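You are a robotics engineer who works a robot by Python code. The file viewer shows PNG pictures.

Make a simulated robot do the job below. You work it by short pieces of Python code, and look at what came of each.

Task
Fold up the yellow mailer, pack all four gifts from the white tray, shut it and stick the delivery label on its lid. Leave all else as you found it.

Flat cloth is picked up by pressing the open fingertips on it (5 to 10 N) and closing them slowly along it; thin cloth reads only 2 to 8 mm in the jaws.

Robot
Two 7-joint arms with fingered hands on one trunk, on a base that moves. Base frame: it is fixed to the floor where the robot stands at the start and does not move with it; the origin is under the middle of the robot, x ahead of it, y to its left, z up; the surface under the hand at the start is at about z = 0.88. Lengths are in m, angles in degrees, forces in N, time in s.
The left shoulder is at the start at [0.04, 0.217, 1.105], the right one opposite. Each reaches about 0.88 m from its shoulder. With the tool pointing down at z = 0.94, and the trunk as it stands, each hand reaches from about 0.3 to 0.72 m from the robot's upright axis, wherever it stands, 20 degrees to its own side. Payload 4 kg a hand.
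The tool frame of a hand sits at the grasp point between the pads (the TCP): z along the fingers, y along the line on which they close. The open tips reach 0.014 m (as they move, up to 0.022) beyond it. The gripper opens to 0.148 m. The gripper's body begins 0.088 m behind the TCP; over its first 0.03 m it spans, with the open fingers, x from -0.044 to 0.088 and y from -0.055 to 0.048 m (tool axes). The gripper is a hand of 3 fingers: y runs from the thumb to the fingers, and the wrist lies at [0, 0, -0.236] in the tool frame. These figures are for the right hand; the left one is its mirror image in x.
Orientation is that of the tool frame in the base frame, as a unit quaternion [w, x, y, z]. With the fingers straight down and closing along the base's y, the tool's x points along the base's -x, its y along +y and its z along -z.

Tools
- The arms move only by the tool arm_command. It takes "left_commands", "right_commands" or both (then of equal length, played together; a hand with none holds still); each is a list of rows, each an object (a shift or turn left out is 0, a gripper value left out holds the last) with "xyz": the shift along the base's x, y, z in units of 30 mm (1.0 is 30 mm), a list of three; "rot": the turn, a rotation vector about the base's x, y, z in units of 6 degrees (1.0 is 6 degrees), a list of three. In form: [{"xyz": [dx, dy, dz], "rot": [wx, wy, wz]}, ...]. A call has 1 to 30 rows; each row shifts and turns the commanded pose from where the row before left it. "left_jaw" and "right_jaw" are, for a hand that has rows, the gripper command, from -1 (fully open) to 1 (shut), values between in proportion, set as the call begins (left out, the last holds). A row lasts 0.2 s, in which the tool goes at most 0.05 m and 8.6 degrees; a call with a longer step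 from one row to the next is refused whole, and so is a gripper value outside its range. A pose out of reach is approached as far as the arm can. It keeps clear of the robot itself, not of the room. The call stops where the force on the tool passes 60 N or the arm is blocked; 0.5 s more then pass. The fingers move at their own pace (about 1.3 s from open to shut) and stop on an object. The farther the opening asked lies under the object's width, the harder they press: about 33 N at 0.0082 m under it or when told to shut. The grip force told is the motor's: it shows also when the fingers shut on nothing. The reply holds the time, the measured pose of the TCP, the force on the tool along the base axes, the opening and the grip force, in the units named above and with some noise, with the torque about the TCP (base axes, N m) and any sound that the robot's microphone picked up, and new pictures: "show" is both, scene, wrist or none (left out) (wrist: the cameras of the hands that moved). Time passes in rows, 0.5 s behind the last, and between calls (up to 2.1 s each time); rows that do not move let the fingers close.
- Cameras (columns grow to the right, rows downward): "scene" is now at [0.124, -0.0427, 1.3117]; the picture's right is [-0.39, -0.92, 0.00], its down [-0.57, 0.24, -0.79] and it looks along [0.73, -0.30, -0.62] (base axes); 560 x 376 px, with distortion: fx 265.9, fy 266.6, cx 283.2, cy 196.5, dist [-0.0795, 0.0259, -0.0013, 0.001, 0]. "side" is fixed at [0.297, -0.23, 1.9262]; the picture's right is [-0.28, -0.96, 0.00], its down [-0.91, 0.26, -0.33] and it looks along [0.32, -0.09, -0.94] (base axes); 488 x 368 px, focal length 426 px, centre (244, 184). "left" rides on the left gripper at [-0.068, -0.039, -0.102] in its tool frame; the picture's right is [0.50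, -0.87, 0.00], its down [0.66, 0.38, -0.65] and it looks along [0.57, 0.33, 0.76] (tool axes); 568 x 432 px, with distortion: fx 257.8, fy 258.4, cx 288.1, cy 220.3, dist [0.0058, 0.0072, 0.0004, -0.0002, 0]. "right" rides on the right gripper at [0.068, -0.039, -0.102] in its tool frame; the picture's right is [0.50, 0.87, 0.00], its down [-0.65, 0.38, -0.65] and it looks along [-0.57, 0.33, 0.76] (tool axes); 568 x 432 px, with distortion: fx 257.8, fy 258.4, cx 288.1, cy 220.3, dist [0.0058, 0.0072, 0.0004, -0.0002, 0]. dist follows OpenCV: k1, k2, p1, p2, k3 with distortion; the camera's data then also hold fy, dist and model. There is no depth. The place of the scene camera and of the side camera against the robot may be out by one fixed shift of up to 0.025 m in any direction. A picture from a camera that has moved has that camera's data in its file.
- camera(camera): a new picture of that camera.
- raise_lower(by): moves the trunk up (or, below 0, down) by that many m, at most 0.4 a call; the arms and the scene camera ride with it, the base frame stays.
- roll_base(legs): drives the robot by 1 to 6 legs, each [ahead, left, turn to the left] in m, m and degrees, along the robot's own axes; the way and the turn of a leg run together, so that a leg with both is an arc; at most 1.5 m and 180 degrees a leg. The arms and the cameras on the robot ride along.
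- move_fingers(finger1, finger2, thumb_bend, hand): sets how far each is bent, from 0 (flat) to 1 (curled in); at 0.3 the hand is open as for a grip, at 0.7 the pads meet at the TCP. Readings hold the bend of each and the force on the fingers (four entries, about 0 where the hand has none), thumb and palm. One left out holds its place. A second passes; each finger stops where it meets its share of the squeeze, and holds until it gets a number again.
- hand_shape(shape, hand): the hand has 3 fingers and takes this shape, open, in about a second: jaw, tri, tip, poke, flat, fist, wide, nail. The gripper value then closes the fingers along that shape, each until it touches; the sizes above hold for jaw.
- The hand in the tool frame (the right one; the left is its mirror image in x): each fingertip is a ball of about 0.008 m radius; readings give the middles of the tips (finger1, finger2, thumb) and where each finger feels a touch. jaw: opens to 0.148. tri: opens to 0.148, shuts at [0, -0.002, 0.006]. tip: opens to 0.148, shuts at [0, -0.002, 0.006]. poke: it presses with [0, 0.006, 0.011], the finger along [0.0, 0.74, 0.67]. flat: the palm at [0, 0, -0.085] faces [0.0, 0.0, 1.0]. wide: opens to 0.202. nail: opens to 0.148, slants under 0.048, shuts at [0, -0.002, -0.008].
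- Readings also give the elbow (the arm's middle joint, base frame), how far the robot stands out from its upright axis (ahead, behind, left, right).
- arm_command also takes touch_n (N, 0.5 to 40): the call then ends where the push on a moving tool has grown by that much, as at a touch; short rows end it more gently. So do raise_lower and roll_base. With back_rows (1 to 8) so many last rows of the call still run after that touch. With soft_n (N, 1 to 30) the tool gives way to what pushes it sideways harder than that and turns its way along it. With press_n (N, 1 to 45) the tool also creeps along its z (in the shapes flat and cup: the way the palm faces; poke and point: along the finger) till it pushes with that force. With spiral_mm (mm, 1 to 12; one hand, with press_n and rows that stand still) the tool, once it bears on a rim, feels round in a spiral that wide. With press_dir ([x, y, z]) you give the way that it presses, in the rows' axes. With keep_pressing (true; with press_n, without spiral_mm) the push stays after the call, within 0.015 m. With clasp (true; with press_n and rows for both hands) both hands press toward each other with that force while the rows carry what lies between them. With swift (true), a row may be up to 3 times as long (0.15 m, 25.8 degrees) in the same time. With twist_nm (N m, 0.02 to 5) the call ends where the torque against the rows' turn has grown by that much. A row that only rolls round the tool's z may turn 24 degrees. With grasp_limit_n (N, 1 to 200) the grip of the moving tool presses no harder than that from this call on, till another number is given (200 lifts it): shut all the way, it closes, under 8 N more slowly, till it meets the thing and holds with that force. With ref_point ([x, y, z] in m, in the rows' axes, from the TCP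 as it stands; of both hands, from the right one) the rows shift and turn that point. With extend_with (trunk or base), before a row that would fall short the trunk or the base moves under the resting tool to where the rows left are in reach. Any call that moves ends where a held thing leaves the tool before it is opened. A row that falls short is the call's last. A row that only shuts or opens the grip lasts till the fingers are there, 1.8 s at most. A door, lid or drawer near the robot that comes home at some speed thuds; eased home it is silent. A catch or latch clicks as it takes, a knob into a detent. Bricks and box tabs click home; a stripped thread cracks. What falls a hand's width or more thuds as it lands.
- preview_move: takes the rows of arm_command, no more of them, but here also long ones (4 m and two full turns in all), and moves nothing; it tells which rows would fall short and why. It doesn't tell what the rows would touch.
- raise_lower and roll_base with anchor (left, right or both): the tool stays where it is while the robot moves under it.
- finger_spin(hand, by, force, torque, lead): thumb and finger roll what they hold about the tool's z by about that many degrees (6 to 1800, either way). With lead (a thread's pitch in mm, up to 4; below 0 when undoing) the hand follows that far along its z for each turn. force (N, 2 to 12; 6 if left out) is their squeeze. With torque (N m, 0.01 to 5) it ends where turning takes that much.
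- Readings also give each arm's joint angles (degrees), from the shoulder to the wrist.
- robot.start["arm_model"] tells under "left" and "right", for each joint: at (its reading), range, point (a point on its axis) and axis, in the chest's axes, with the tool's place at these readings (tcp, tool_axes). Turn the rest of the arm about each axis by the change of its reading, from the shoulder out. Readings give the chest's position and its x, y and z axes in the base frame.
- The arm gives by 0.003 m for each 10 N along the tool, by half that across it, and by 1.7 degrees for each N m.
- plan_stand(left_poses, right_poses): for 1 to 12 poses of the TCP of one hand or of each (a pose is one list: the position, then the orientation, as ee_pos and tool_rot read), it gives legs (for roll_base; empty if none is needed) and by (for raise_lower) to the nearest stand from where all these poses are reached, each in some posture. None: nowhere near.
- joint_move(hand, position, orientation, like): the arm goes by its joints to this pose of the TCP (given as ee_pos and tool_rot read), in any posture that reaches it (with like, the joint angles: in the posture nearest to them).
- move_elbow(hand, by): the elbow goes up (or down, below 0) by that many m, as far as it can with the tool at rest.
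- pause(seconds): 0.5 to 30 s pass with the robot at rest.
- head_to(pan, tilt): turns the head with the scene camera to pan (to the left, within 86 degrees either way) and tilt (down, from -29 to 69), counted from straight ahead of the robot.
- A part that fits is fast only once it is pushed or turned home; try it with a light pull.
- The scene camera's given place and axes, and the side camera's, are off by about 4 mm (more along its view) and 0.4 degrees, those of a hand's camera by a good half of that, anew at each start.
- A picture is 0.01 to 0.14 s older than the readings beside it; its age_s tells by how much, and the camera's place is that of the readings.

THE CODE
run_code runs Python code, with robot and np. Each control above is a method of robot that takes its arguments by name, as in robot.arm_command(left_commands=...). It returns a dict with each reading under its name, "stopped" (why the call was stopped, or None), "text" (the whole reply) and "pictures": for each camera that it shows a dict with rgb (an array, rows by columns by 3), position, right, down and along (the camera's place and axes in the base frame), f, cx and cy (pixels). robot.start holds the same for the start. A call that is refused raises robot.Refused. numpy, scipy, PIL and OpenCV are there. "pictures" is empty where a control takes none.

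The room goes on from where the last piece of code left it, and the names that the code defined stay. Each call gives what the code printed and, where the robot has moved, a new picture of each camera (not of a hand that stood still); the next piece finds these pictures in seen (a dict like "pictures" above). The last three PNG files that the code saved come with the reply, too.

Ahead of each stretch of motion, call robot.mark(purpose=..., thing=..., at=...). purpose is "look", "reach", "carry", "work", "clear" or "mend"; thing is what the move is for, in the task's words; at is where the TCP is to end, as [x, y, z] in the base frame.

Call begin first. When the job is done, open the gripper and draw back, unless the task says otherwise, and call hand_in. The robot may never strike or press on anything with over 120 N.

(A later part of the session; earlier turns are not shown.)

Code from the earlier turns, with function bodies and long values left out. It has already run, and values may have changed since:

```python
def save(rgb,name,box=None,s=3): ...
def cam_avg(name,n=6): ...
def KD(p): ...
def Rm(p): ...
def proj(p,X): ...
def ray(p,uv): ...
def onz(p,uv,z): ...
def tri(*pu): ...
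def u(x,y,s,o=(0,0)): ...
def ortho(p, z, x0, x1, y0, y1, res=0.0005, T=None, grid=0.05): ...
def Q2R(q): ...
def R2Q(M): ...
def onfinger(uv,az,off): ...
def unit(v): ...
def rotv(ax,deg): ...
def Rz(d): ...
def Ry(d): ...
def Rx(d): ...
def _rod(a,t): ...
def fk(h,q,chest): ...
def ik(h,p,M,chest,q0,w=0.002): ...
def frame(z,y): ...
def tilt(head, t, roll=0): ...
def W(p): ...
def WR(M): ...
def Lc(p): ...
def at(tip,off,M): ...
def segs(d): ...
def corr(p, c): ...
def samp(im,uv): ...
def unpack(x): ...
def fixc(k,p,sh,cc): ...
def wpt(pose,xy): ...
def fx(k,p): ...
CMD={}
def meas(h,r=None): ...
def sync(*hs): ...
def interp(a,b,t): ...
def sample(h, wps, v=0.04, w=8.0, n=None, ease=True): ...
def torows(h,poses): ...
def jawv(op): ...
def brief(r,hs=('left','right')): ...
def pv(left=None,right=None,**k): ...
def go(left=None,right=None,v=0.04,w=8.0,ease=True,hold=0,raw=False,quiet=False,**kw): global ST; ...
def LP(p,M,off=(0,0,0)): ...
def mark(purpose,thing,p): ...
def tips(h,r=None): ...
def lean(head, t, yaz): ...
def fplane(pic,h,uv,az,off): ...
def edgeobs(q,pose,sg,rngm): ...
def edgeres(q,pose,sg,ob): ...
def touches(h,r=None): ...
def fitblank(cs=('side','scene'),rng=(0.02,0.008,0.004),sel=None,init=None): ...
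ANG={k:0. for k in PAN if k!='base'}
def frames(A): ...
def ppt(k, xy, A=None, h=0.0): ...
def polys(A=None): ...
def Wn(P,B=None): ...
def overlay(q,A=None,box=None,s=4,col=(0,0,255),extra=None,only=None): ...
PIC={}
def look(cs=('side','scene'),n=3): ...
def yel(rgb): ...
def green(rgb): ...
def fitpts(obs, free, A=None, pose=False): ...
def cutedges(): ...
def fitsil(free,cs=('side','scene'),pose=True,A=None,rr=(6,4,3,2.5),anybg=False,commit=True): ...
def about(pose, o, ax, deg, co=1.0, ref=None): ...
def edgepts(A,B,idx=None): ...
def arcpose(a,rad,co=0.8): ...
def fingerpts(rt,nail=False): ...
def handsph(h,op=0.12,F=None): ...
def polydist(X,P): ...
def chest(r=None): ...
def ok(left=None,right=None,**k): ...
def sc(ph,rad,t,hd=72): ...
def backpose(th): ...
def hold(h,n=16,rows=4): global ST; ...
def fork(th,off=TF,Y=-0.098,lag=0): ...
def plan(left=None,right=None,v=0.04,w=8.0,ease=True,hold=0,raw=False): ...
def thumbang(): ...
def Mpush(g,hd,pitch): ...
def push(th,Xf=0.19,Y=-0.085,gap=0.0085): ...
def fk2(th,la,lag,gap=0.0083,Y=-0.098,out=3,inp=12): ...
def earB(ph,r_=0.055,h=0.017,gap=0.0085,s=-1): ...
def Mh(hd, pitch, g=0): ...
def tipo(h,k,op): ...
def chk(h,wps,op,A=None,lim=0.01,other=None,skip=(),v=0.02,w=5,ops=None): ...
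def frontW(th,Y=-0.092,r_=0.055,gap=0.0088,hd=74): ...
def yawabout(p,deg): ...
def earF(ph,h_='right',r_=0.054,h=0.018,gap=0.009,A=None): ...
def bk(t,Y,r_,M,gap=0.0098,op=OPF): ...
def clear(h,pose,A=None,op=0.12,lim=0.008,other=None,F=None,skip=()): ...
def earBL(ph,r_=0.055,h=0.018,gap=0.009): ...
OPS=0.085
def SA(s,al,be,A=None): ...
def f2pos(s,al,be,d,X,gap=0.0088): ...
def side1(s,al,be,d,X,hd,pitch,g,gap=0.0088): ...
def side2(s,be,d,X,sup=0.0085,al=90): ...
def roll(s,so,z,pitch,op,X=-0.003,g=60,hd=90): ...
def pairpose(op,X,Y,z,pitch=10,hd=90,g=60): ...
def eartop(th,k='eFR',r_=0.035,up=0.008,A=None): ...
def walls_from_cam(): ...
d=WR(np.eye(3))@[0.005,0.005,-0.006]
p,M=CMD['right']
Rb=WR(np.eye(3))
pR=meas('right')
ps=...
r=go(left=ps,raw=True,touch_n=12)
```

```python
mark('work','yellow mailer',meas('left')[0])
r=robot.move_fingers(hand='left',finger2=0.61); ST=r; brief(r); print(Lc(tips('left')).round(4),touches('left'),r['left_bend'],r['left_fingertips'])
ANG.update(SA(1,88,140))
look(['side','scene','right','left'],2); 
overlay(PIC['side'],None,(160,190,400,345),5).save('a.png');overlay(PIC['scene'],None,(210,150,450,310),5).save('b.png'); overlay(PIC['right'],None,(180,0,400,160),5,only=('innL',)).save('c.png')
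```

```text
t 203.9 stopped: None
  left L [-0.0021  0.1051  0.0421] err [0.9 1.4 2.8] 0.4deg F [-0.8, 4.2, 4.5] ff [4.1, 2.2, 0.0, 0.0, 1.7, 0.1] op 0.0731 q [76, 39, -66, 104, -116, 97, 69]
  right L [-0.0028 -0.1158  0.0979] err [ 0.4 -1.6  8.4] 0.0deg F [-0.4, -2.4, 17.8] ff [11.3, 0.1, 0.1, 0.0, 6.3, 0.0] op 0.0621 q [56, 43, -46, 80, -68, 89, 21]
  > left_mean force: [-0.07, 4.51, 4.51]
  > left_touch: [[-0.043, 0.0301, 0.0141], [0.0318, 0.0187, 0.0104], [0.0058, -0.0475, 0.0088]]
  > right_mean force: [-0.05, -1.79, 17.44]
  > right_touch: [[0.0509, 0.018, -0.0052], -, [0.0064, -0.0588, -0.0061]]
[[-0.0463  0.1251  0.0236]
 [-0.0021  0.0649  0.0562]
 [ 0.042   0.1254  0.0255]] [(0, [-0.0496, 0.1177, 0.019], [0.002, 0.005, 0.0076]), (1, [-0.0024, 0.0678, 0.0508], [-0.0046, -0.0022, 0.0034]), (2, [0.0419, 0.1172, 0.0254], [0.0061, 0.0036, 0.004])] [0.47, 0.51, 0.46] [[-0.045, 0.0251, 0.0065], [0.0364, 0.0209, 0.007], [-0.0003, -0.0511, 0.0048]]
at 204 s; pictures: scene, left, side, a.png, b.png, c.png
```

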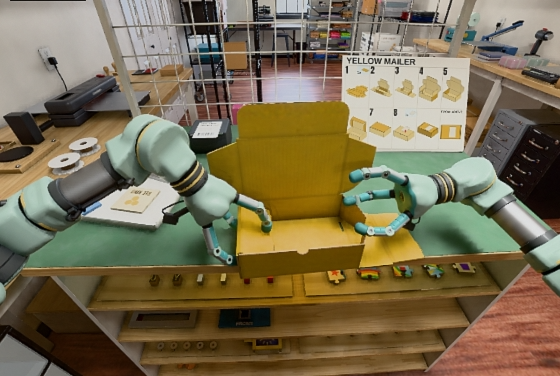

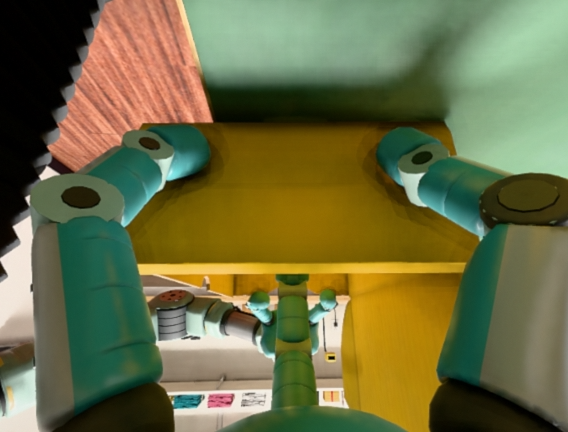

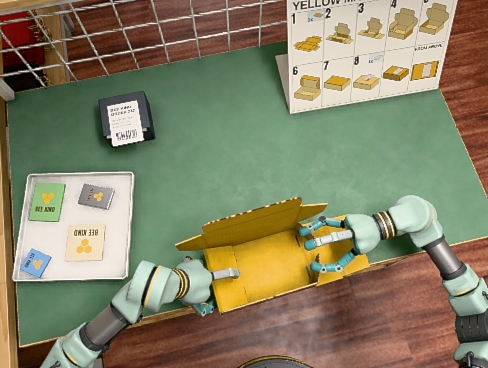

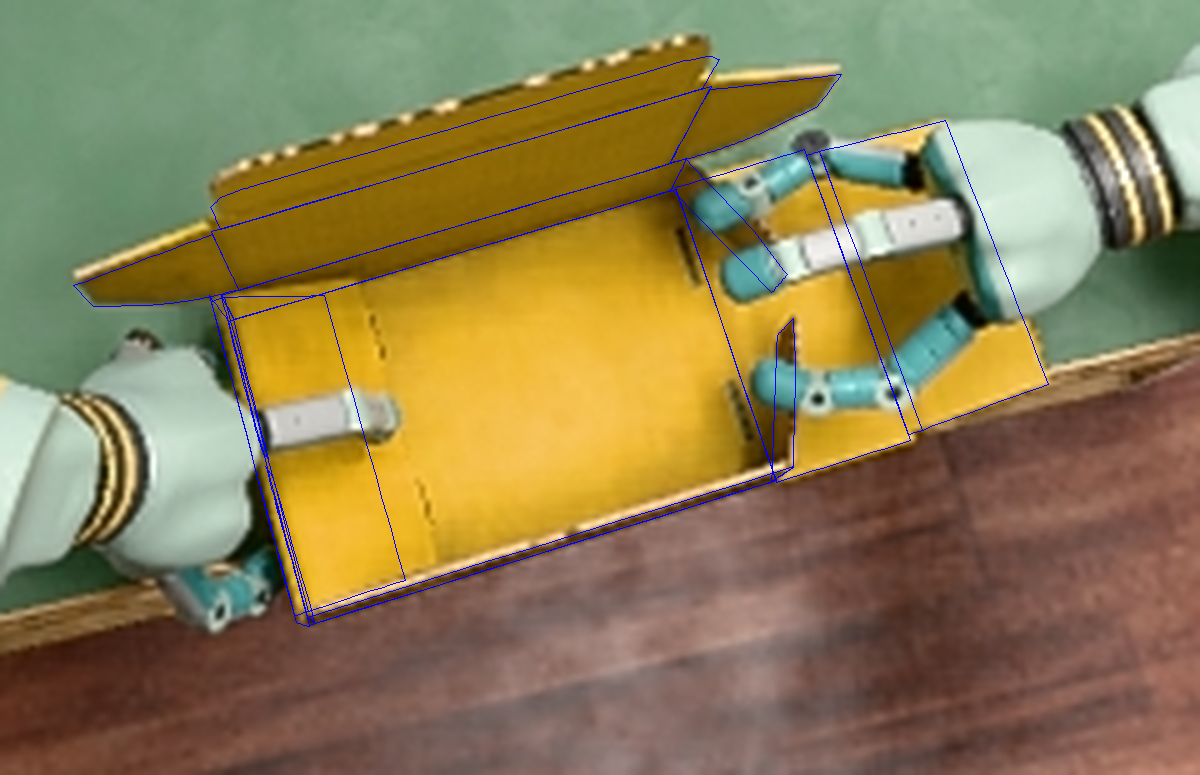

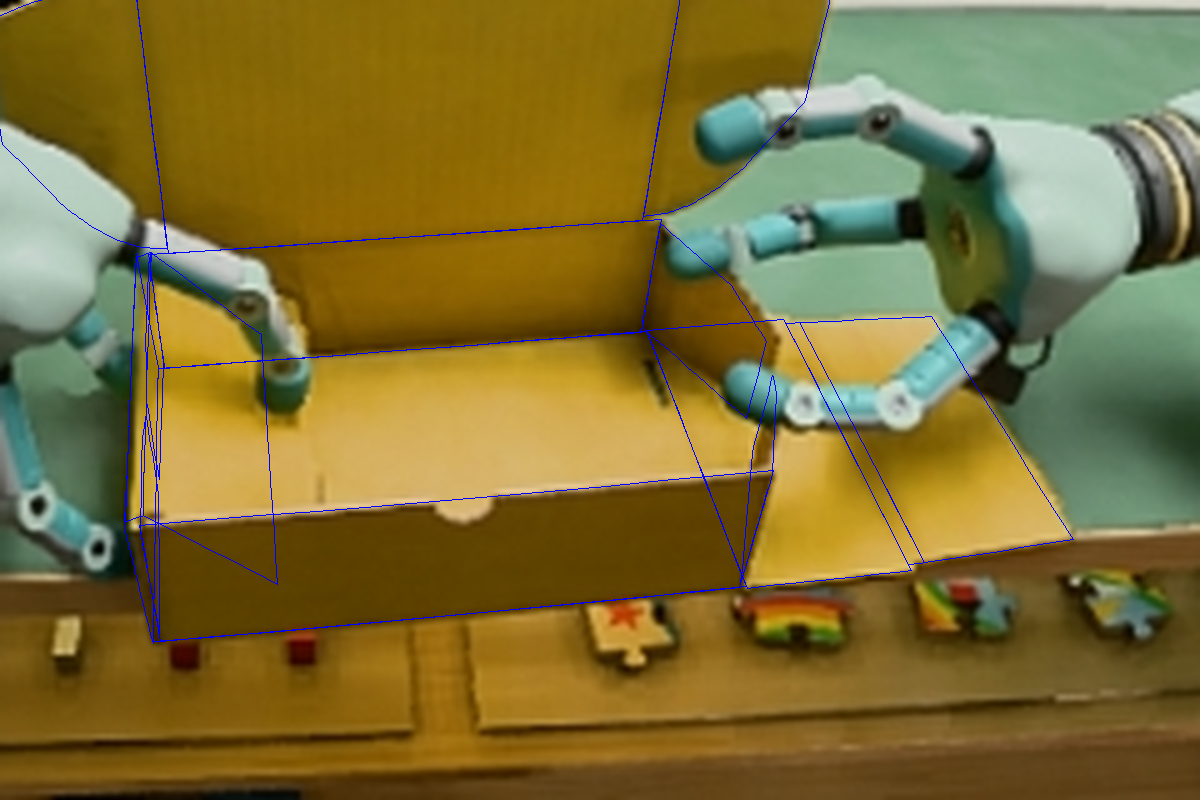

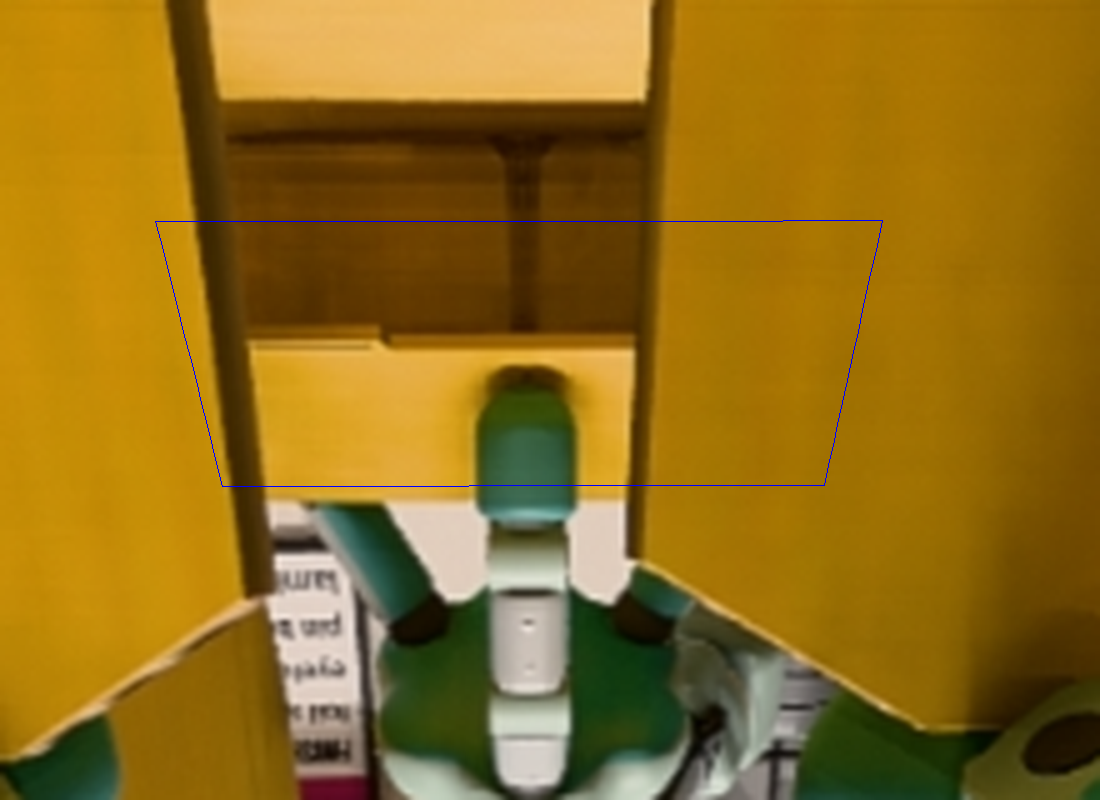

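```python
r=robot.pause(seconds=0.5); ST=r; brief(r,('left',)); print(Lc(tips('left')).round(4),r['left_bend'],r['left_grasp_force'])
```

```text
t 204.4 stopped: None
  left L [-0.0021  0.1052  0.0421] err [0.9 1.5 2.8] 0.4deg F [-0.7, 3.6, 4.4] ff [4.1, 2.3, 0.1, 0.1, 1.7, 0.0] op 0.0731 q [76, 39, -65, 104, -116, 97, 69]
  > left_mean force: [-0.19, 4.63, 3.56]
  > left_touch: [[-0.0421, 0.0293, 0.0139], [0.0326, 0.0184, 0.0114], [0.005, -0.0484, 0.0084]]
  > right_mean force: [-0.21, -1.68, 17.39]
  > right_touch: [[0.0513, 0.0181, -0.005], -, [0.0063, -0.059, -0.0064]]
[[-0.0463  0.1253  0.0235]
 [-0.0022  0.0651  0.0562]
 [ 0.0421  0.1254  0.0255]] [0.47, 0.51, 0.46] 4.2
at 204 s; pictures: scene, side
```

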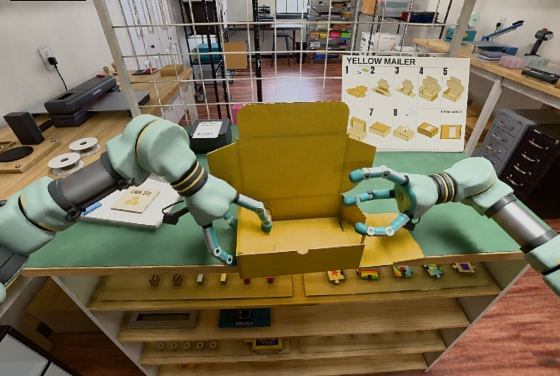

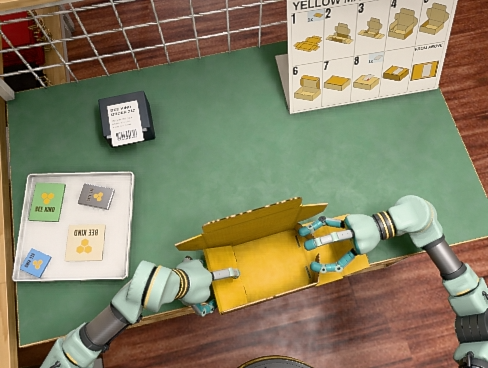

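```python
mark('work','yellow mailer',meas('left')[0])
for i in range(2):
    r=robot.move_fingers(hand='left',finger2=0.62); ST=r; print(r['left_bend'],r['left_finger forces'],r['left_ft_force'],Lc(tips('left'))[1].round(4),r['left_fingertips'][1])
    if r['left_bend'][1]>0.595: break
ANG.update(SA(1,89,140))
look(['side','scene','right','left'],2); 
overlay(PIC['scene'],None,(210,150,450,310),5).save('b.png'); overlay(PIC['right'],None,(180,0,400,160),5,only=('innL',)).save('c.png')
```

```text
[0.47, 0.55, 0.46] [5.3, 2.1, 0.1, 0.1, 1.7, 0.0] [0.9, 5.4, 2.9] [-0.0013  0.0709  0.0514] [0.0302, 0.0166, 0.008]
[0.47, 0.6, 0.46] [5.4, 2.4, 0.0, 0.0, 2.0, 0.0] [0.8, 4.6, 3.9] [-0.0024  0.0783  0.0494] [0.0232, 0.0137, 0.0061]
at 206 s; pictures: scene, side, b.png, c.png
```

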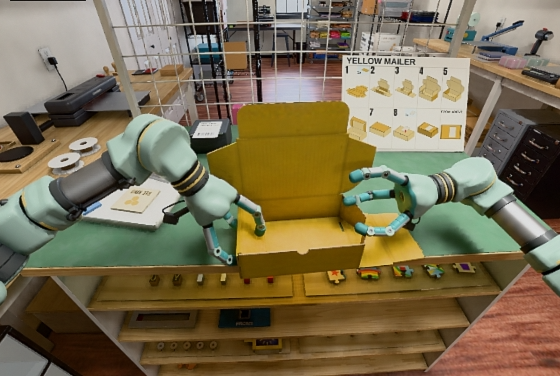

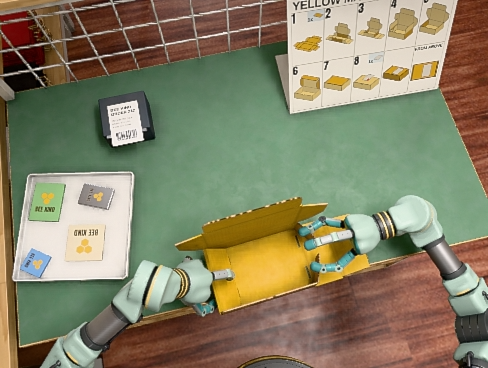

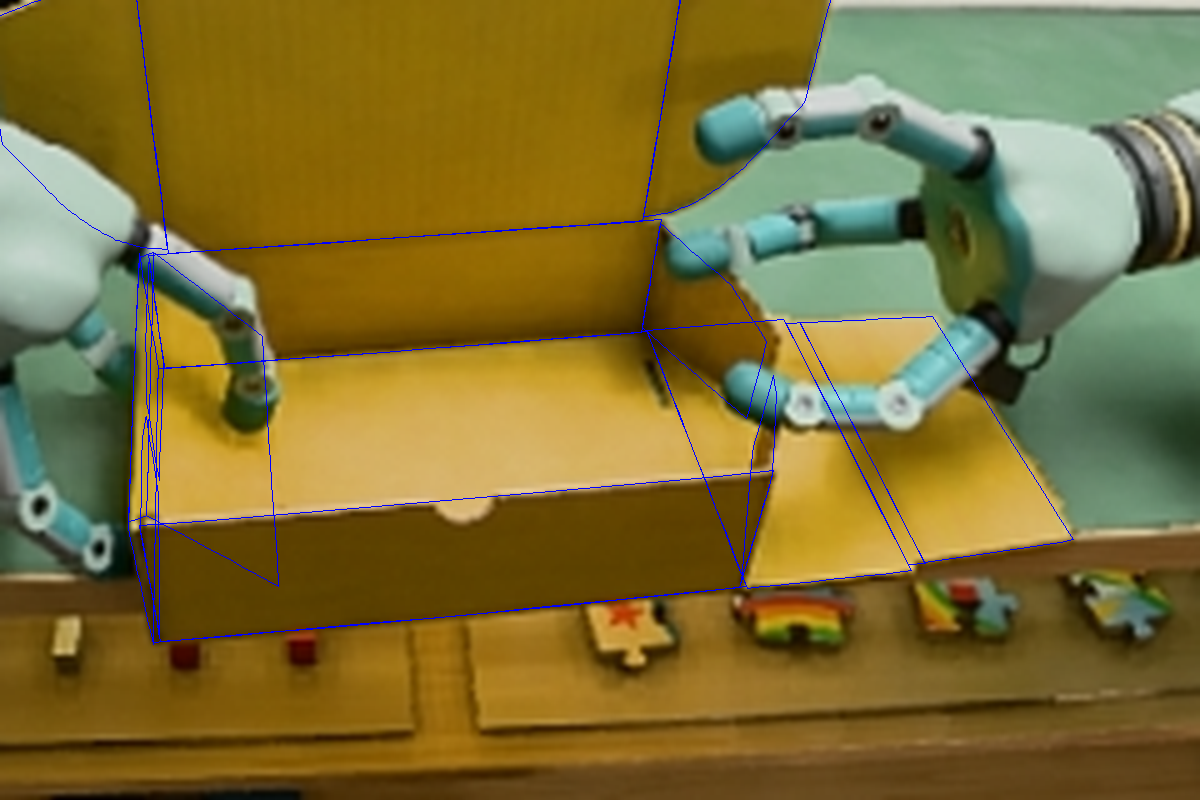

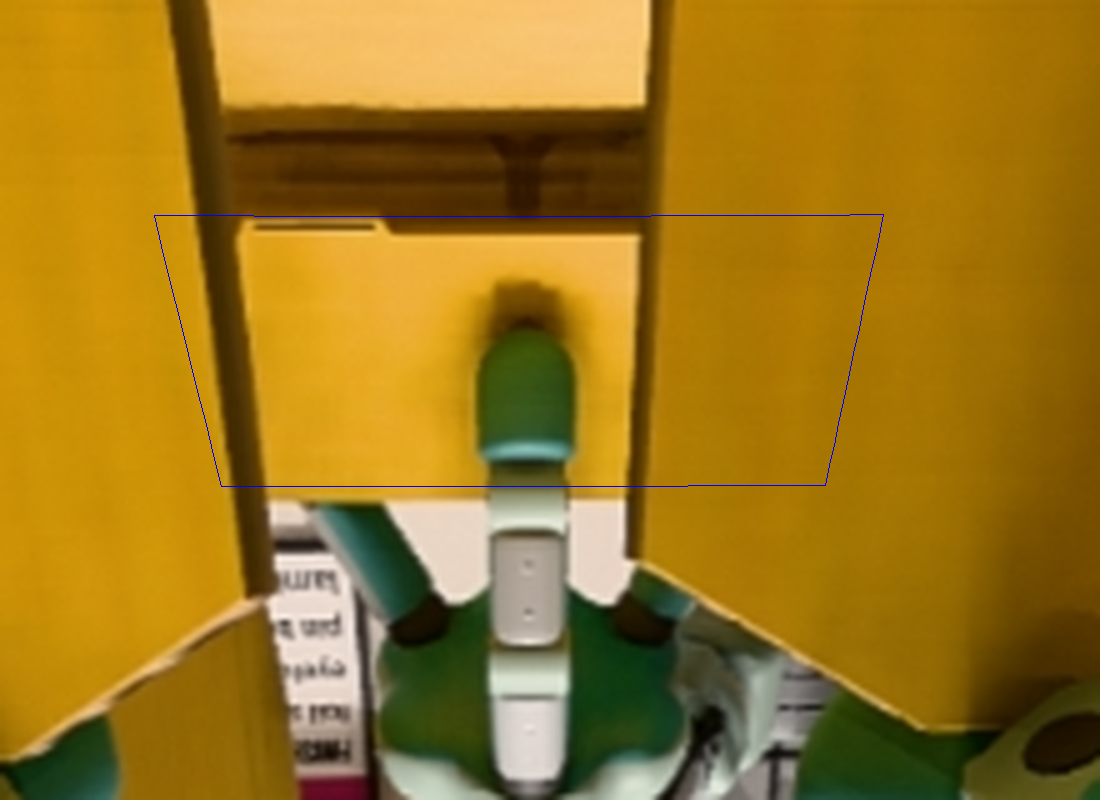

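```python
def supp(s,so,z,pitch,op,X=-0.003):
    h='left' if s>0 else 'right'
    return LP((X,s*(0.115+so),z),Mh(-s*90,pitch,-s*60),(tipo(h,'f1',op)+tipo(h,'th',op))/2)
ps=[supp(1,0.0082,z,p,OPS,X) for z,p,X in ((0.023,68,-0.003),(0.028,75,-0.004),(0.033,82,-0.005),(0.035,87,-0.005))]
print(clear('left',ps[-1],SA(1,90,142),[OPS,0.038,OPS],0.015,(pR,0.08),skip=('innL','outL','eFL','eBL')))
ok(left=ps,raw=True)
mark('work','yellow mailer',ps[-1][0])
r=go(left=ps,raw=True); print(Lc(tips('left')).round(4),r['left_bend'])
for i in range(4):
    r=robot.move_fingers(hand='left',finger2=0.85); ST=r; print(r['left_bend'],r['left_finger forces'],r['left_ft_force'],Lc(tips('left')).round(4).tolist(),[l for l in r['text'].split('\n') if 'sound' in l or 'click' in l])
    if r['left_finger forces'][1]>7 or 'click' in r['text']: break
ANG.update(SA(1,90,178))
look(['side','scene','right','left'],2); 
save(PIC['side']['rgb'],'a.png',(180,220,300,330),8); overlay(PIC['scene'],None,(210,150,450,310),5).save('b.png'); overlay(PIC['right'],None,(180,0,400,160),5,only=('innL',)).save('c.png')
```

```text
{'wrist-tuck': 13, 'f1m-rimL': 2, 'f1d-rimL': 8, 'thm-rimL': 2, 'thd-rimL': 8}
preview 4 rows: every row is in reach
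left fingertips at the last pose, as now bent (base frame): [[0.385, -0.167, 0.917], [0.43, -0.22, 0.918], [0.473, -0.167, 0.917]]
t 207.7 stopped: None
  left L [-0.0042  0.0982  0.0425] err [ 0.8 -0.1  0.2] 0.4deg F [0.8, 3.1, 0.4] ff [2.7, 2.0, 0.1, 0.0, 1.7, 0.1] op 0.0728 q [92, 26, -84, 98, -125, 115, 70]
  right L [-0.0035 -0.1158  0.0988] err [-0.3 -1.6  9.3] 0.2deg F [0.1, -4.1, 17.1] ff [11.5, 0.0, 0.0, 0.1, 6.5, 0.1] op 0.0624 q [56, 43, -46, 80, -68, 89, 21]
  > left_touch: [[-0.0372, 0.0295, 0.0061], [0.0152, 0.0089, 0.0083], [0.0061, -0.0481, 0.0062]]
  > right_touch: [[0.0516, 0.019, -0.0053], -, [0.0057, -0.0592, -0.0058]]
  > left joints allow a turn about the tool's z of: [250.0, -130.0]
[[-0.0463  0.1222  0.0352]
 [-0.0044  0.0734  0.0383]
 [ 0.0401  0.1235  0.0364]] [0.47, 0.61, 0.46]
[0.47, 0.66, 0.47] [3.4, 1.6, 0.0, 0.0, 1.8, 0.0] [1.6, 3.5, 0.2] [[-0.0484, 0.1216, 0.0347], [-0.0054, 0.083, 0.0356], [0.04, 0.1237, 0.0364]] []
[0.47, 0.72, 0.47] [3.9, 1.7, 0.0, 0.0, 1.9, 0.0] [1.3, 4.1, -0.2] [[-0.0484, 0.1218, 0.0347], [-0.0053, 0.0937, 0.04], [0.0393, 0.1233, 0.0358]] []
[0.47, 0.76, 0.47] [4.8, 2.8, 0.0, 0.0, 2.1, 0.0] [0.5, 4.3, -0.7] [[-0.0485, 0.1218, 0.0347], [-0.005, 0.1012, 0.0454], [0.0392, 0.1232, 0.0355]] []
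[0.47, 0.77, 0.47] [6.1, 6.6, 0.0, 0.0, 3.2, 0.0] [0.0, 2.4, -0.2] [[-0.0488, 0.1217, 0.0343], [-0.0051, 0.1007, 0.0465], [0.0389, 0.1231, 0.0351]] []
at 211 s; pictures: scene, left, side, a.png, b.png, c.png
```

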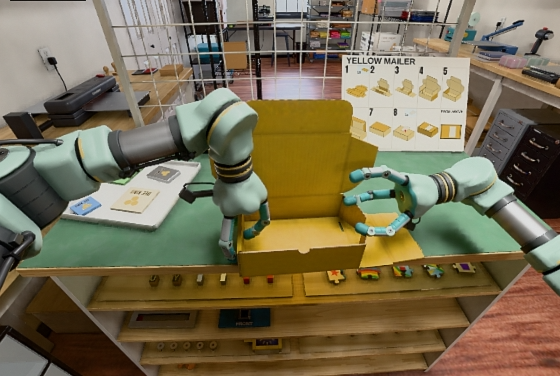

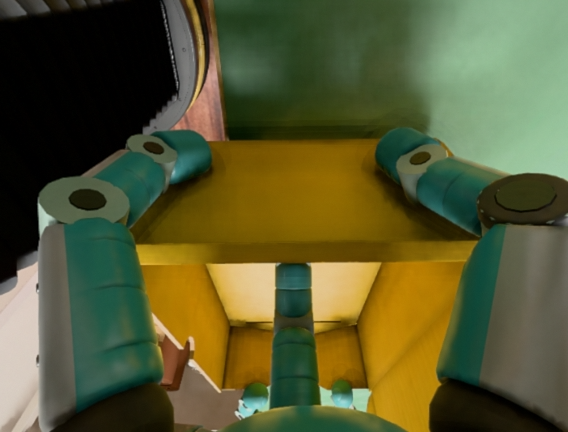

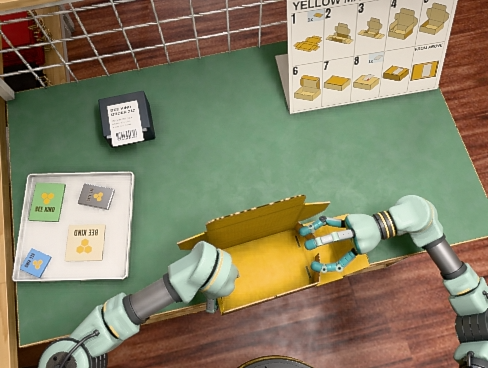

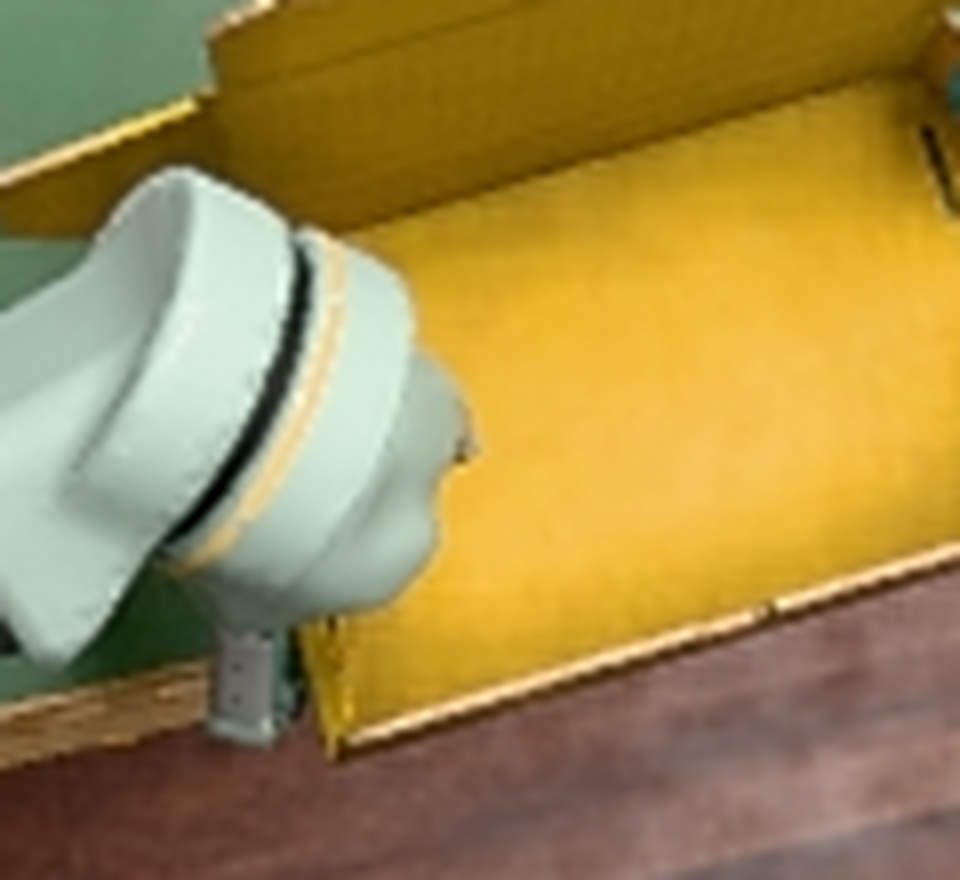

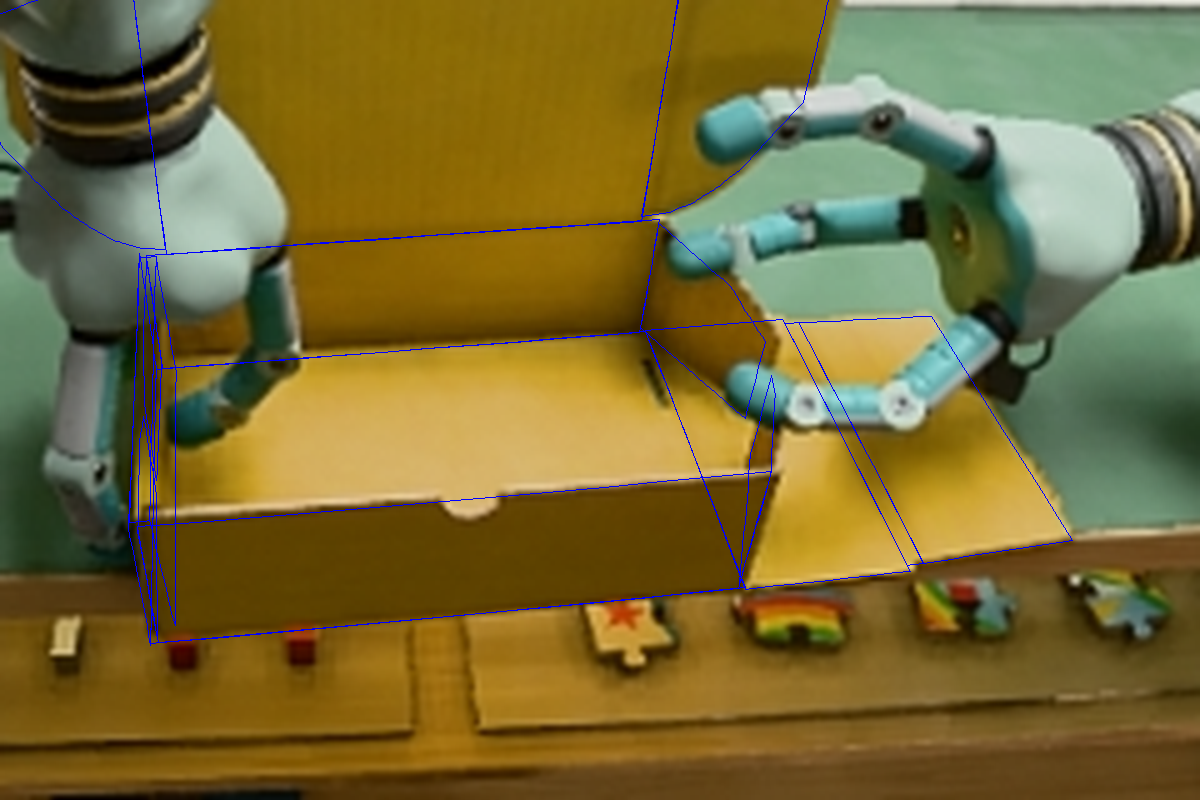

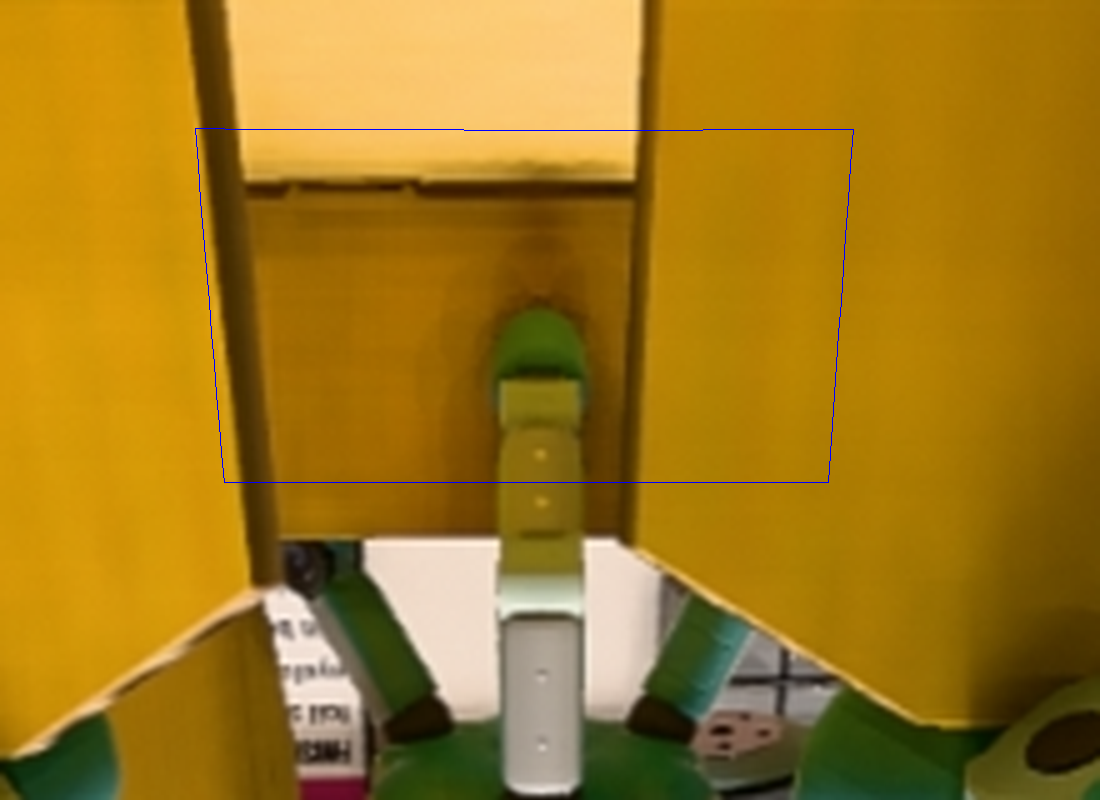

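```python
p,M=CMD['left']
ps=[(p+[0,0,-d],M) for d in (0.003,0.006,0.009,0.012,0.015,0.017)]
mark('work','yellow mailer',ps[-1][0])
r=go(left=ps,raw=True); print(Lc(tips('left')).round(4),r['left_bend'])
look(['side','scene','right','left'],2); 
overlay(PIC['scene'],None,(210,150,450,310),5).save('b.png'); overlay(PIC['right'],None,(180,0,400,160),5,only=('innL',)).save('c.png')
```

```text
t 213.0 stopped: None
  left L [-0.0046  0.0991  0.0301] err [0.4 0.8 4.8] 0.5deg F [-0.3, 4.3, 11.1] ff [6.8, 9.3, 0.0, 0.1, 5.9, 0.0] op 0.0733 q [91, 26, -84, 98, -126, 114, 70]
  right L [-0.0026 -0.1146  0.0971] err [ 0.6 -0.4  7.6] 0.2deg F [1.5, -1.4, 17.6] ff [11.6, 0.0, 0.0, 0.0, 6.5, 0.1] op 0.0628 q [56, 43, -46, 80, -68, 89, 21]
  > left_touch: [[-0.0389, 0.029, 0.005], [-0.008, -0.0052, -0.0074], [0.0058, -0.0482, 0.0061]]
  > right_touch: [[0.0503, 0.0182, -0.0049], -, [0.0055, -0.0608, -0.0066]]
  > left joints allow a turn about the tool's z of: [250.0, -120.0]
[[-0.0487  0.1223  0.0226]
 [-0.0048  0.1036  0.0358]
 [ 0.0396  0.1248  0.0246]] [0.47, 0.78, 0.46]
at 213 s; pictures: scene, left, side, b.png, c.png
```

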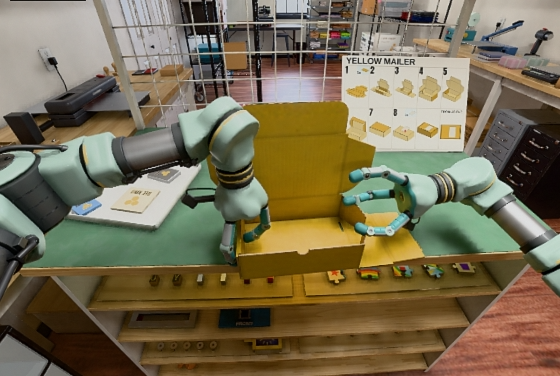

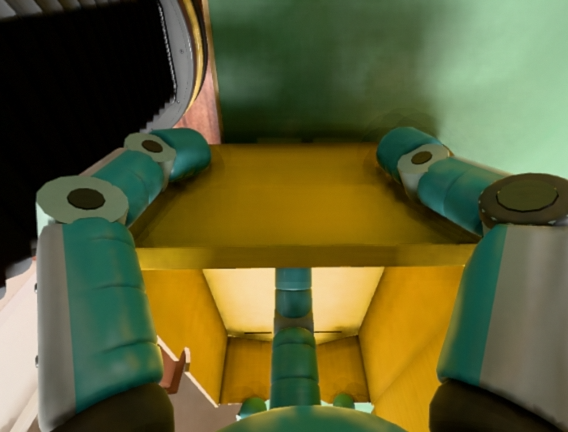

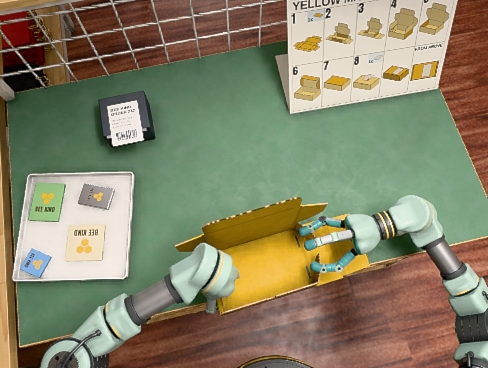

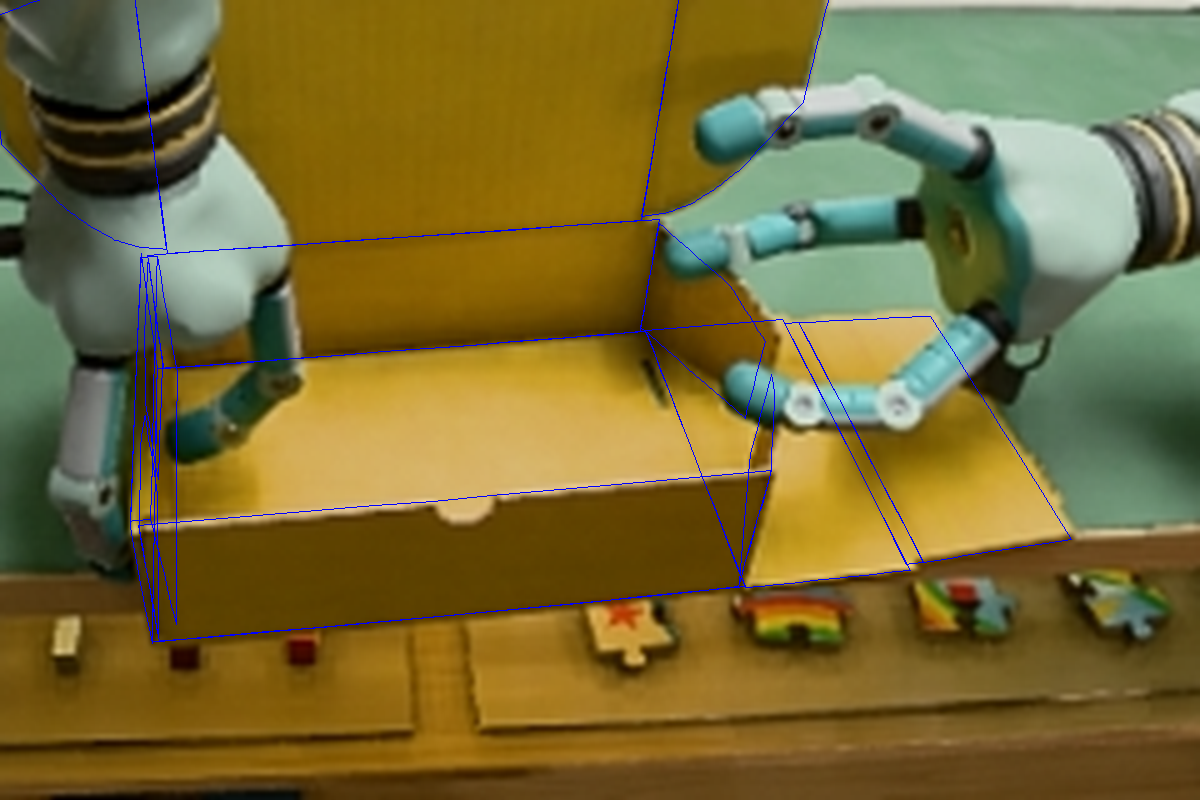

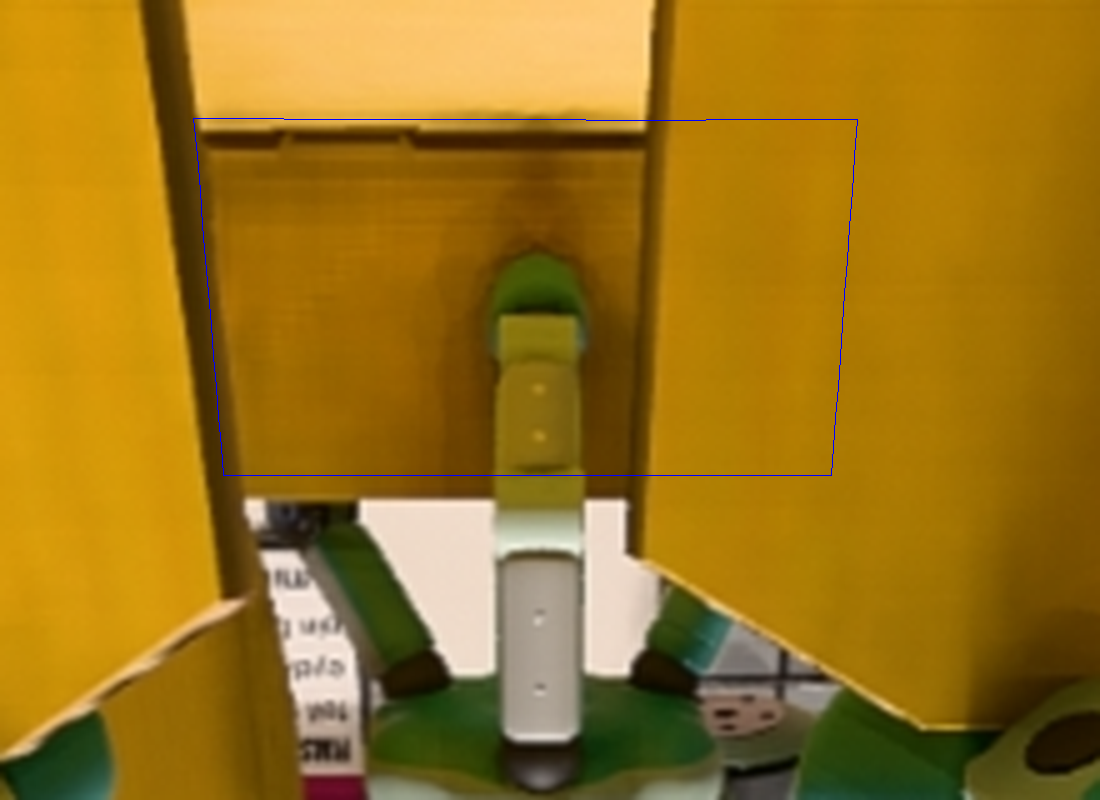

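```python
def snd(r): return [l for l in r['text'].split('\n') if 'sound' in l or 'click' in l or 'heard' in l]
look(['right'],6); save(PIC['right']['rgb'],'a.png',(215,10,315,50),12)
mark('work','yellow mailer',meas('left')[0])
r=robot.move_fingers(hand='left',finger2=0.745); ST=r; print(r['left_bend'],r['left_finger forces'],r['left_ft_force'],Lc(tips('left')).round(4).tolist(),snd(r))
look(['right'],6); save(PIC['right']['rgb'],'b.png',(215,10,315,50),12); overlay(PIC['right'],None,(180,0,400,160),5,only=('innL',)).save('c.png')
```

```text
[0.47, 0.69, 0.47] [5.0, 1.4, 0.0, 0.1, 2.1, 0.1] [-0.7, 5.2, 3.0] [[-0.048, 0.1229, 0.021], [-0.0036, 0.0882, 0.0219], [0.0399, 0.1239, 0.021]] []
at 214 s; pictures: scene, left, side, a.png, b.png, c.png
```

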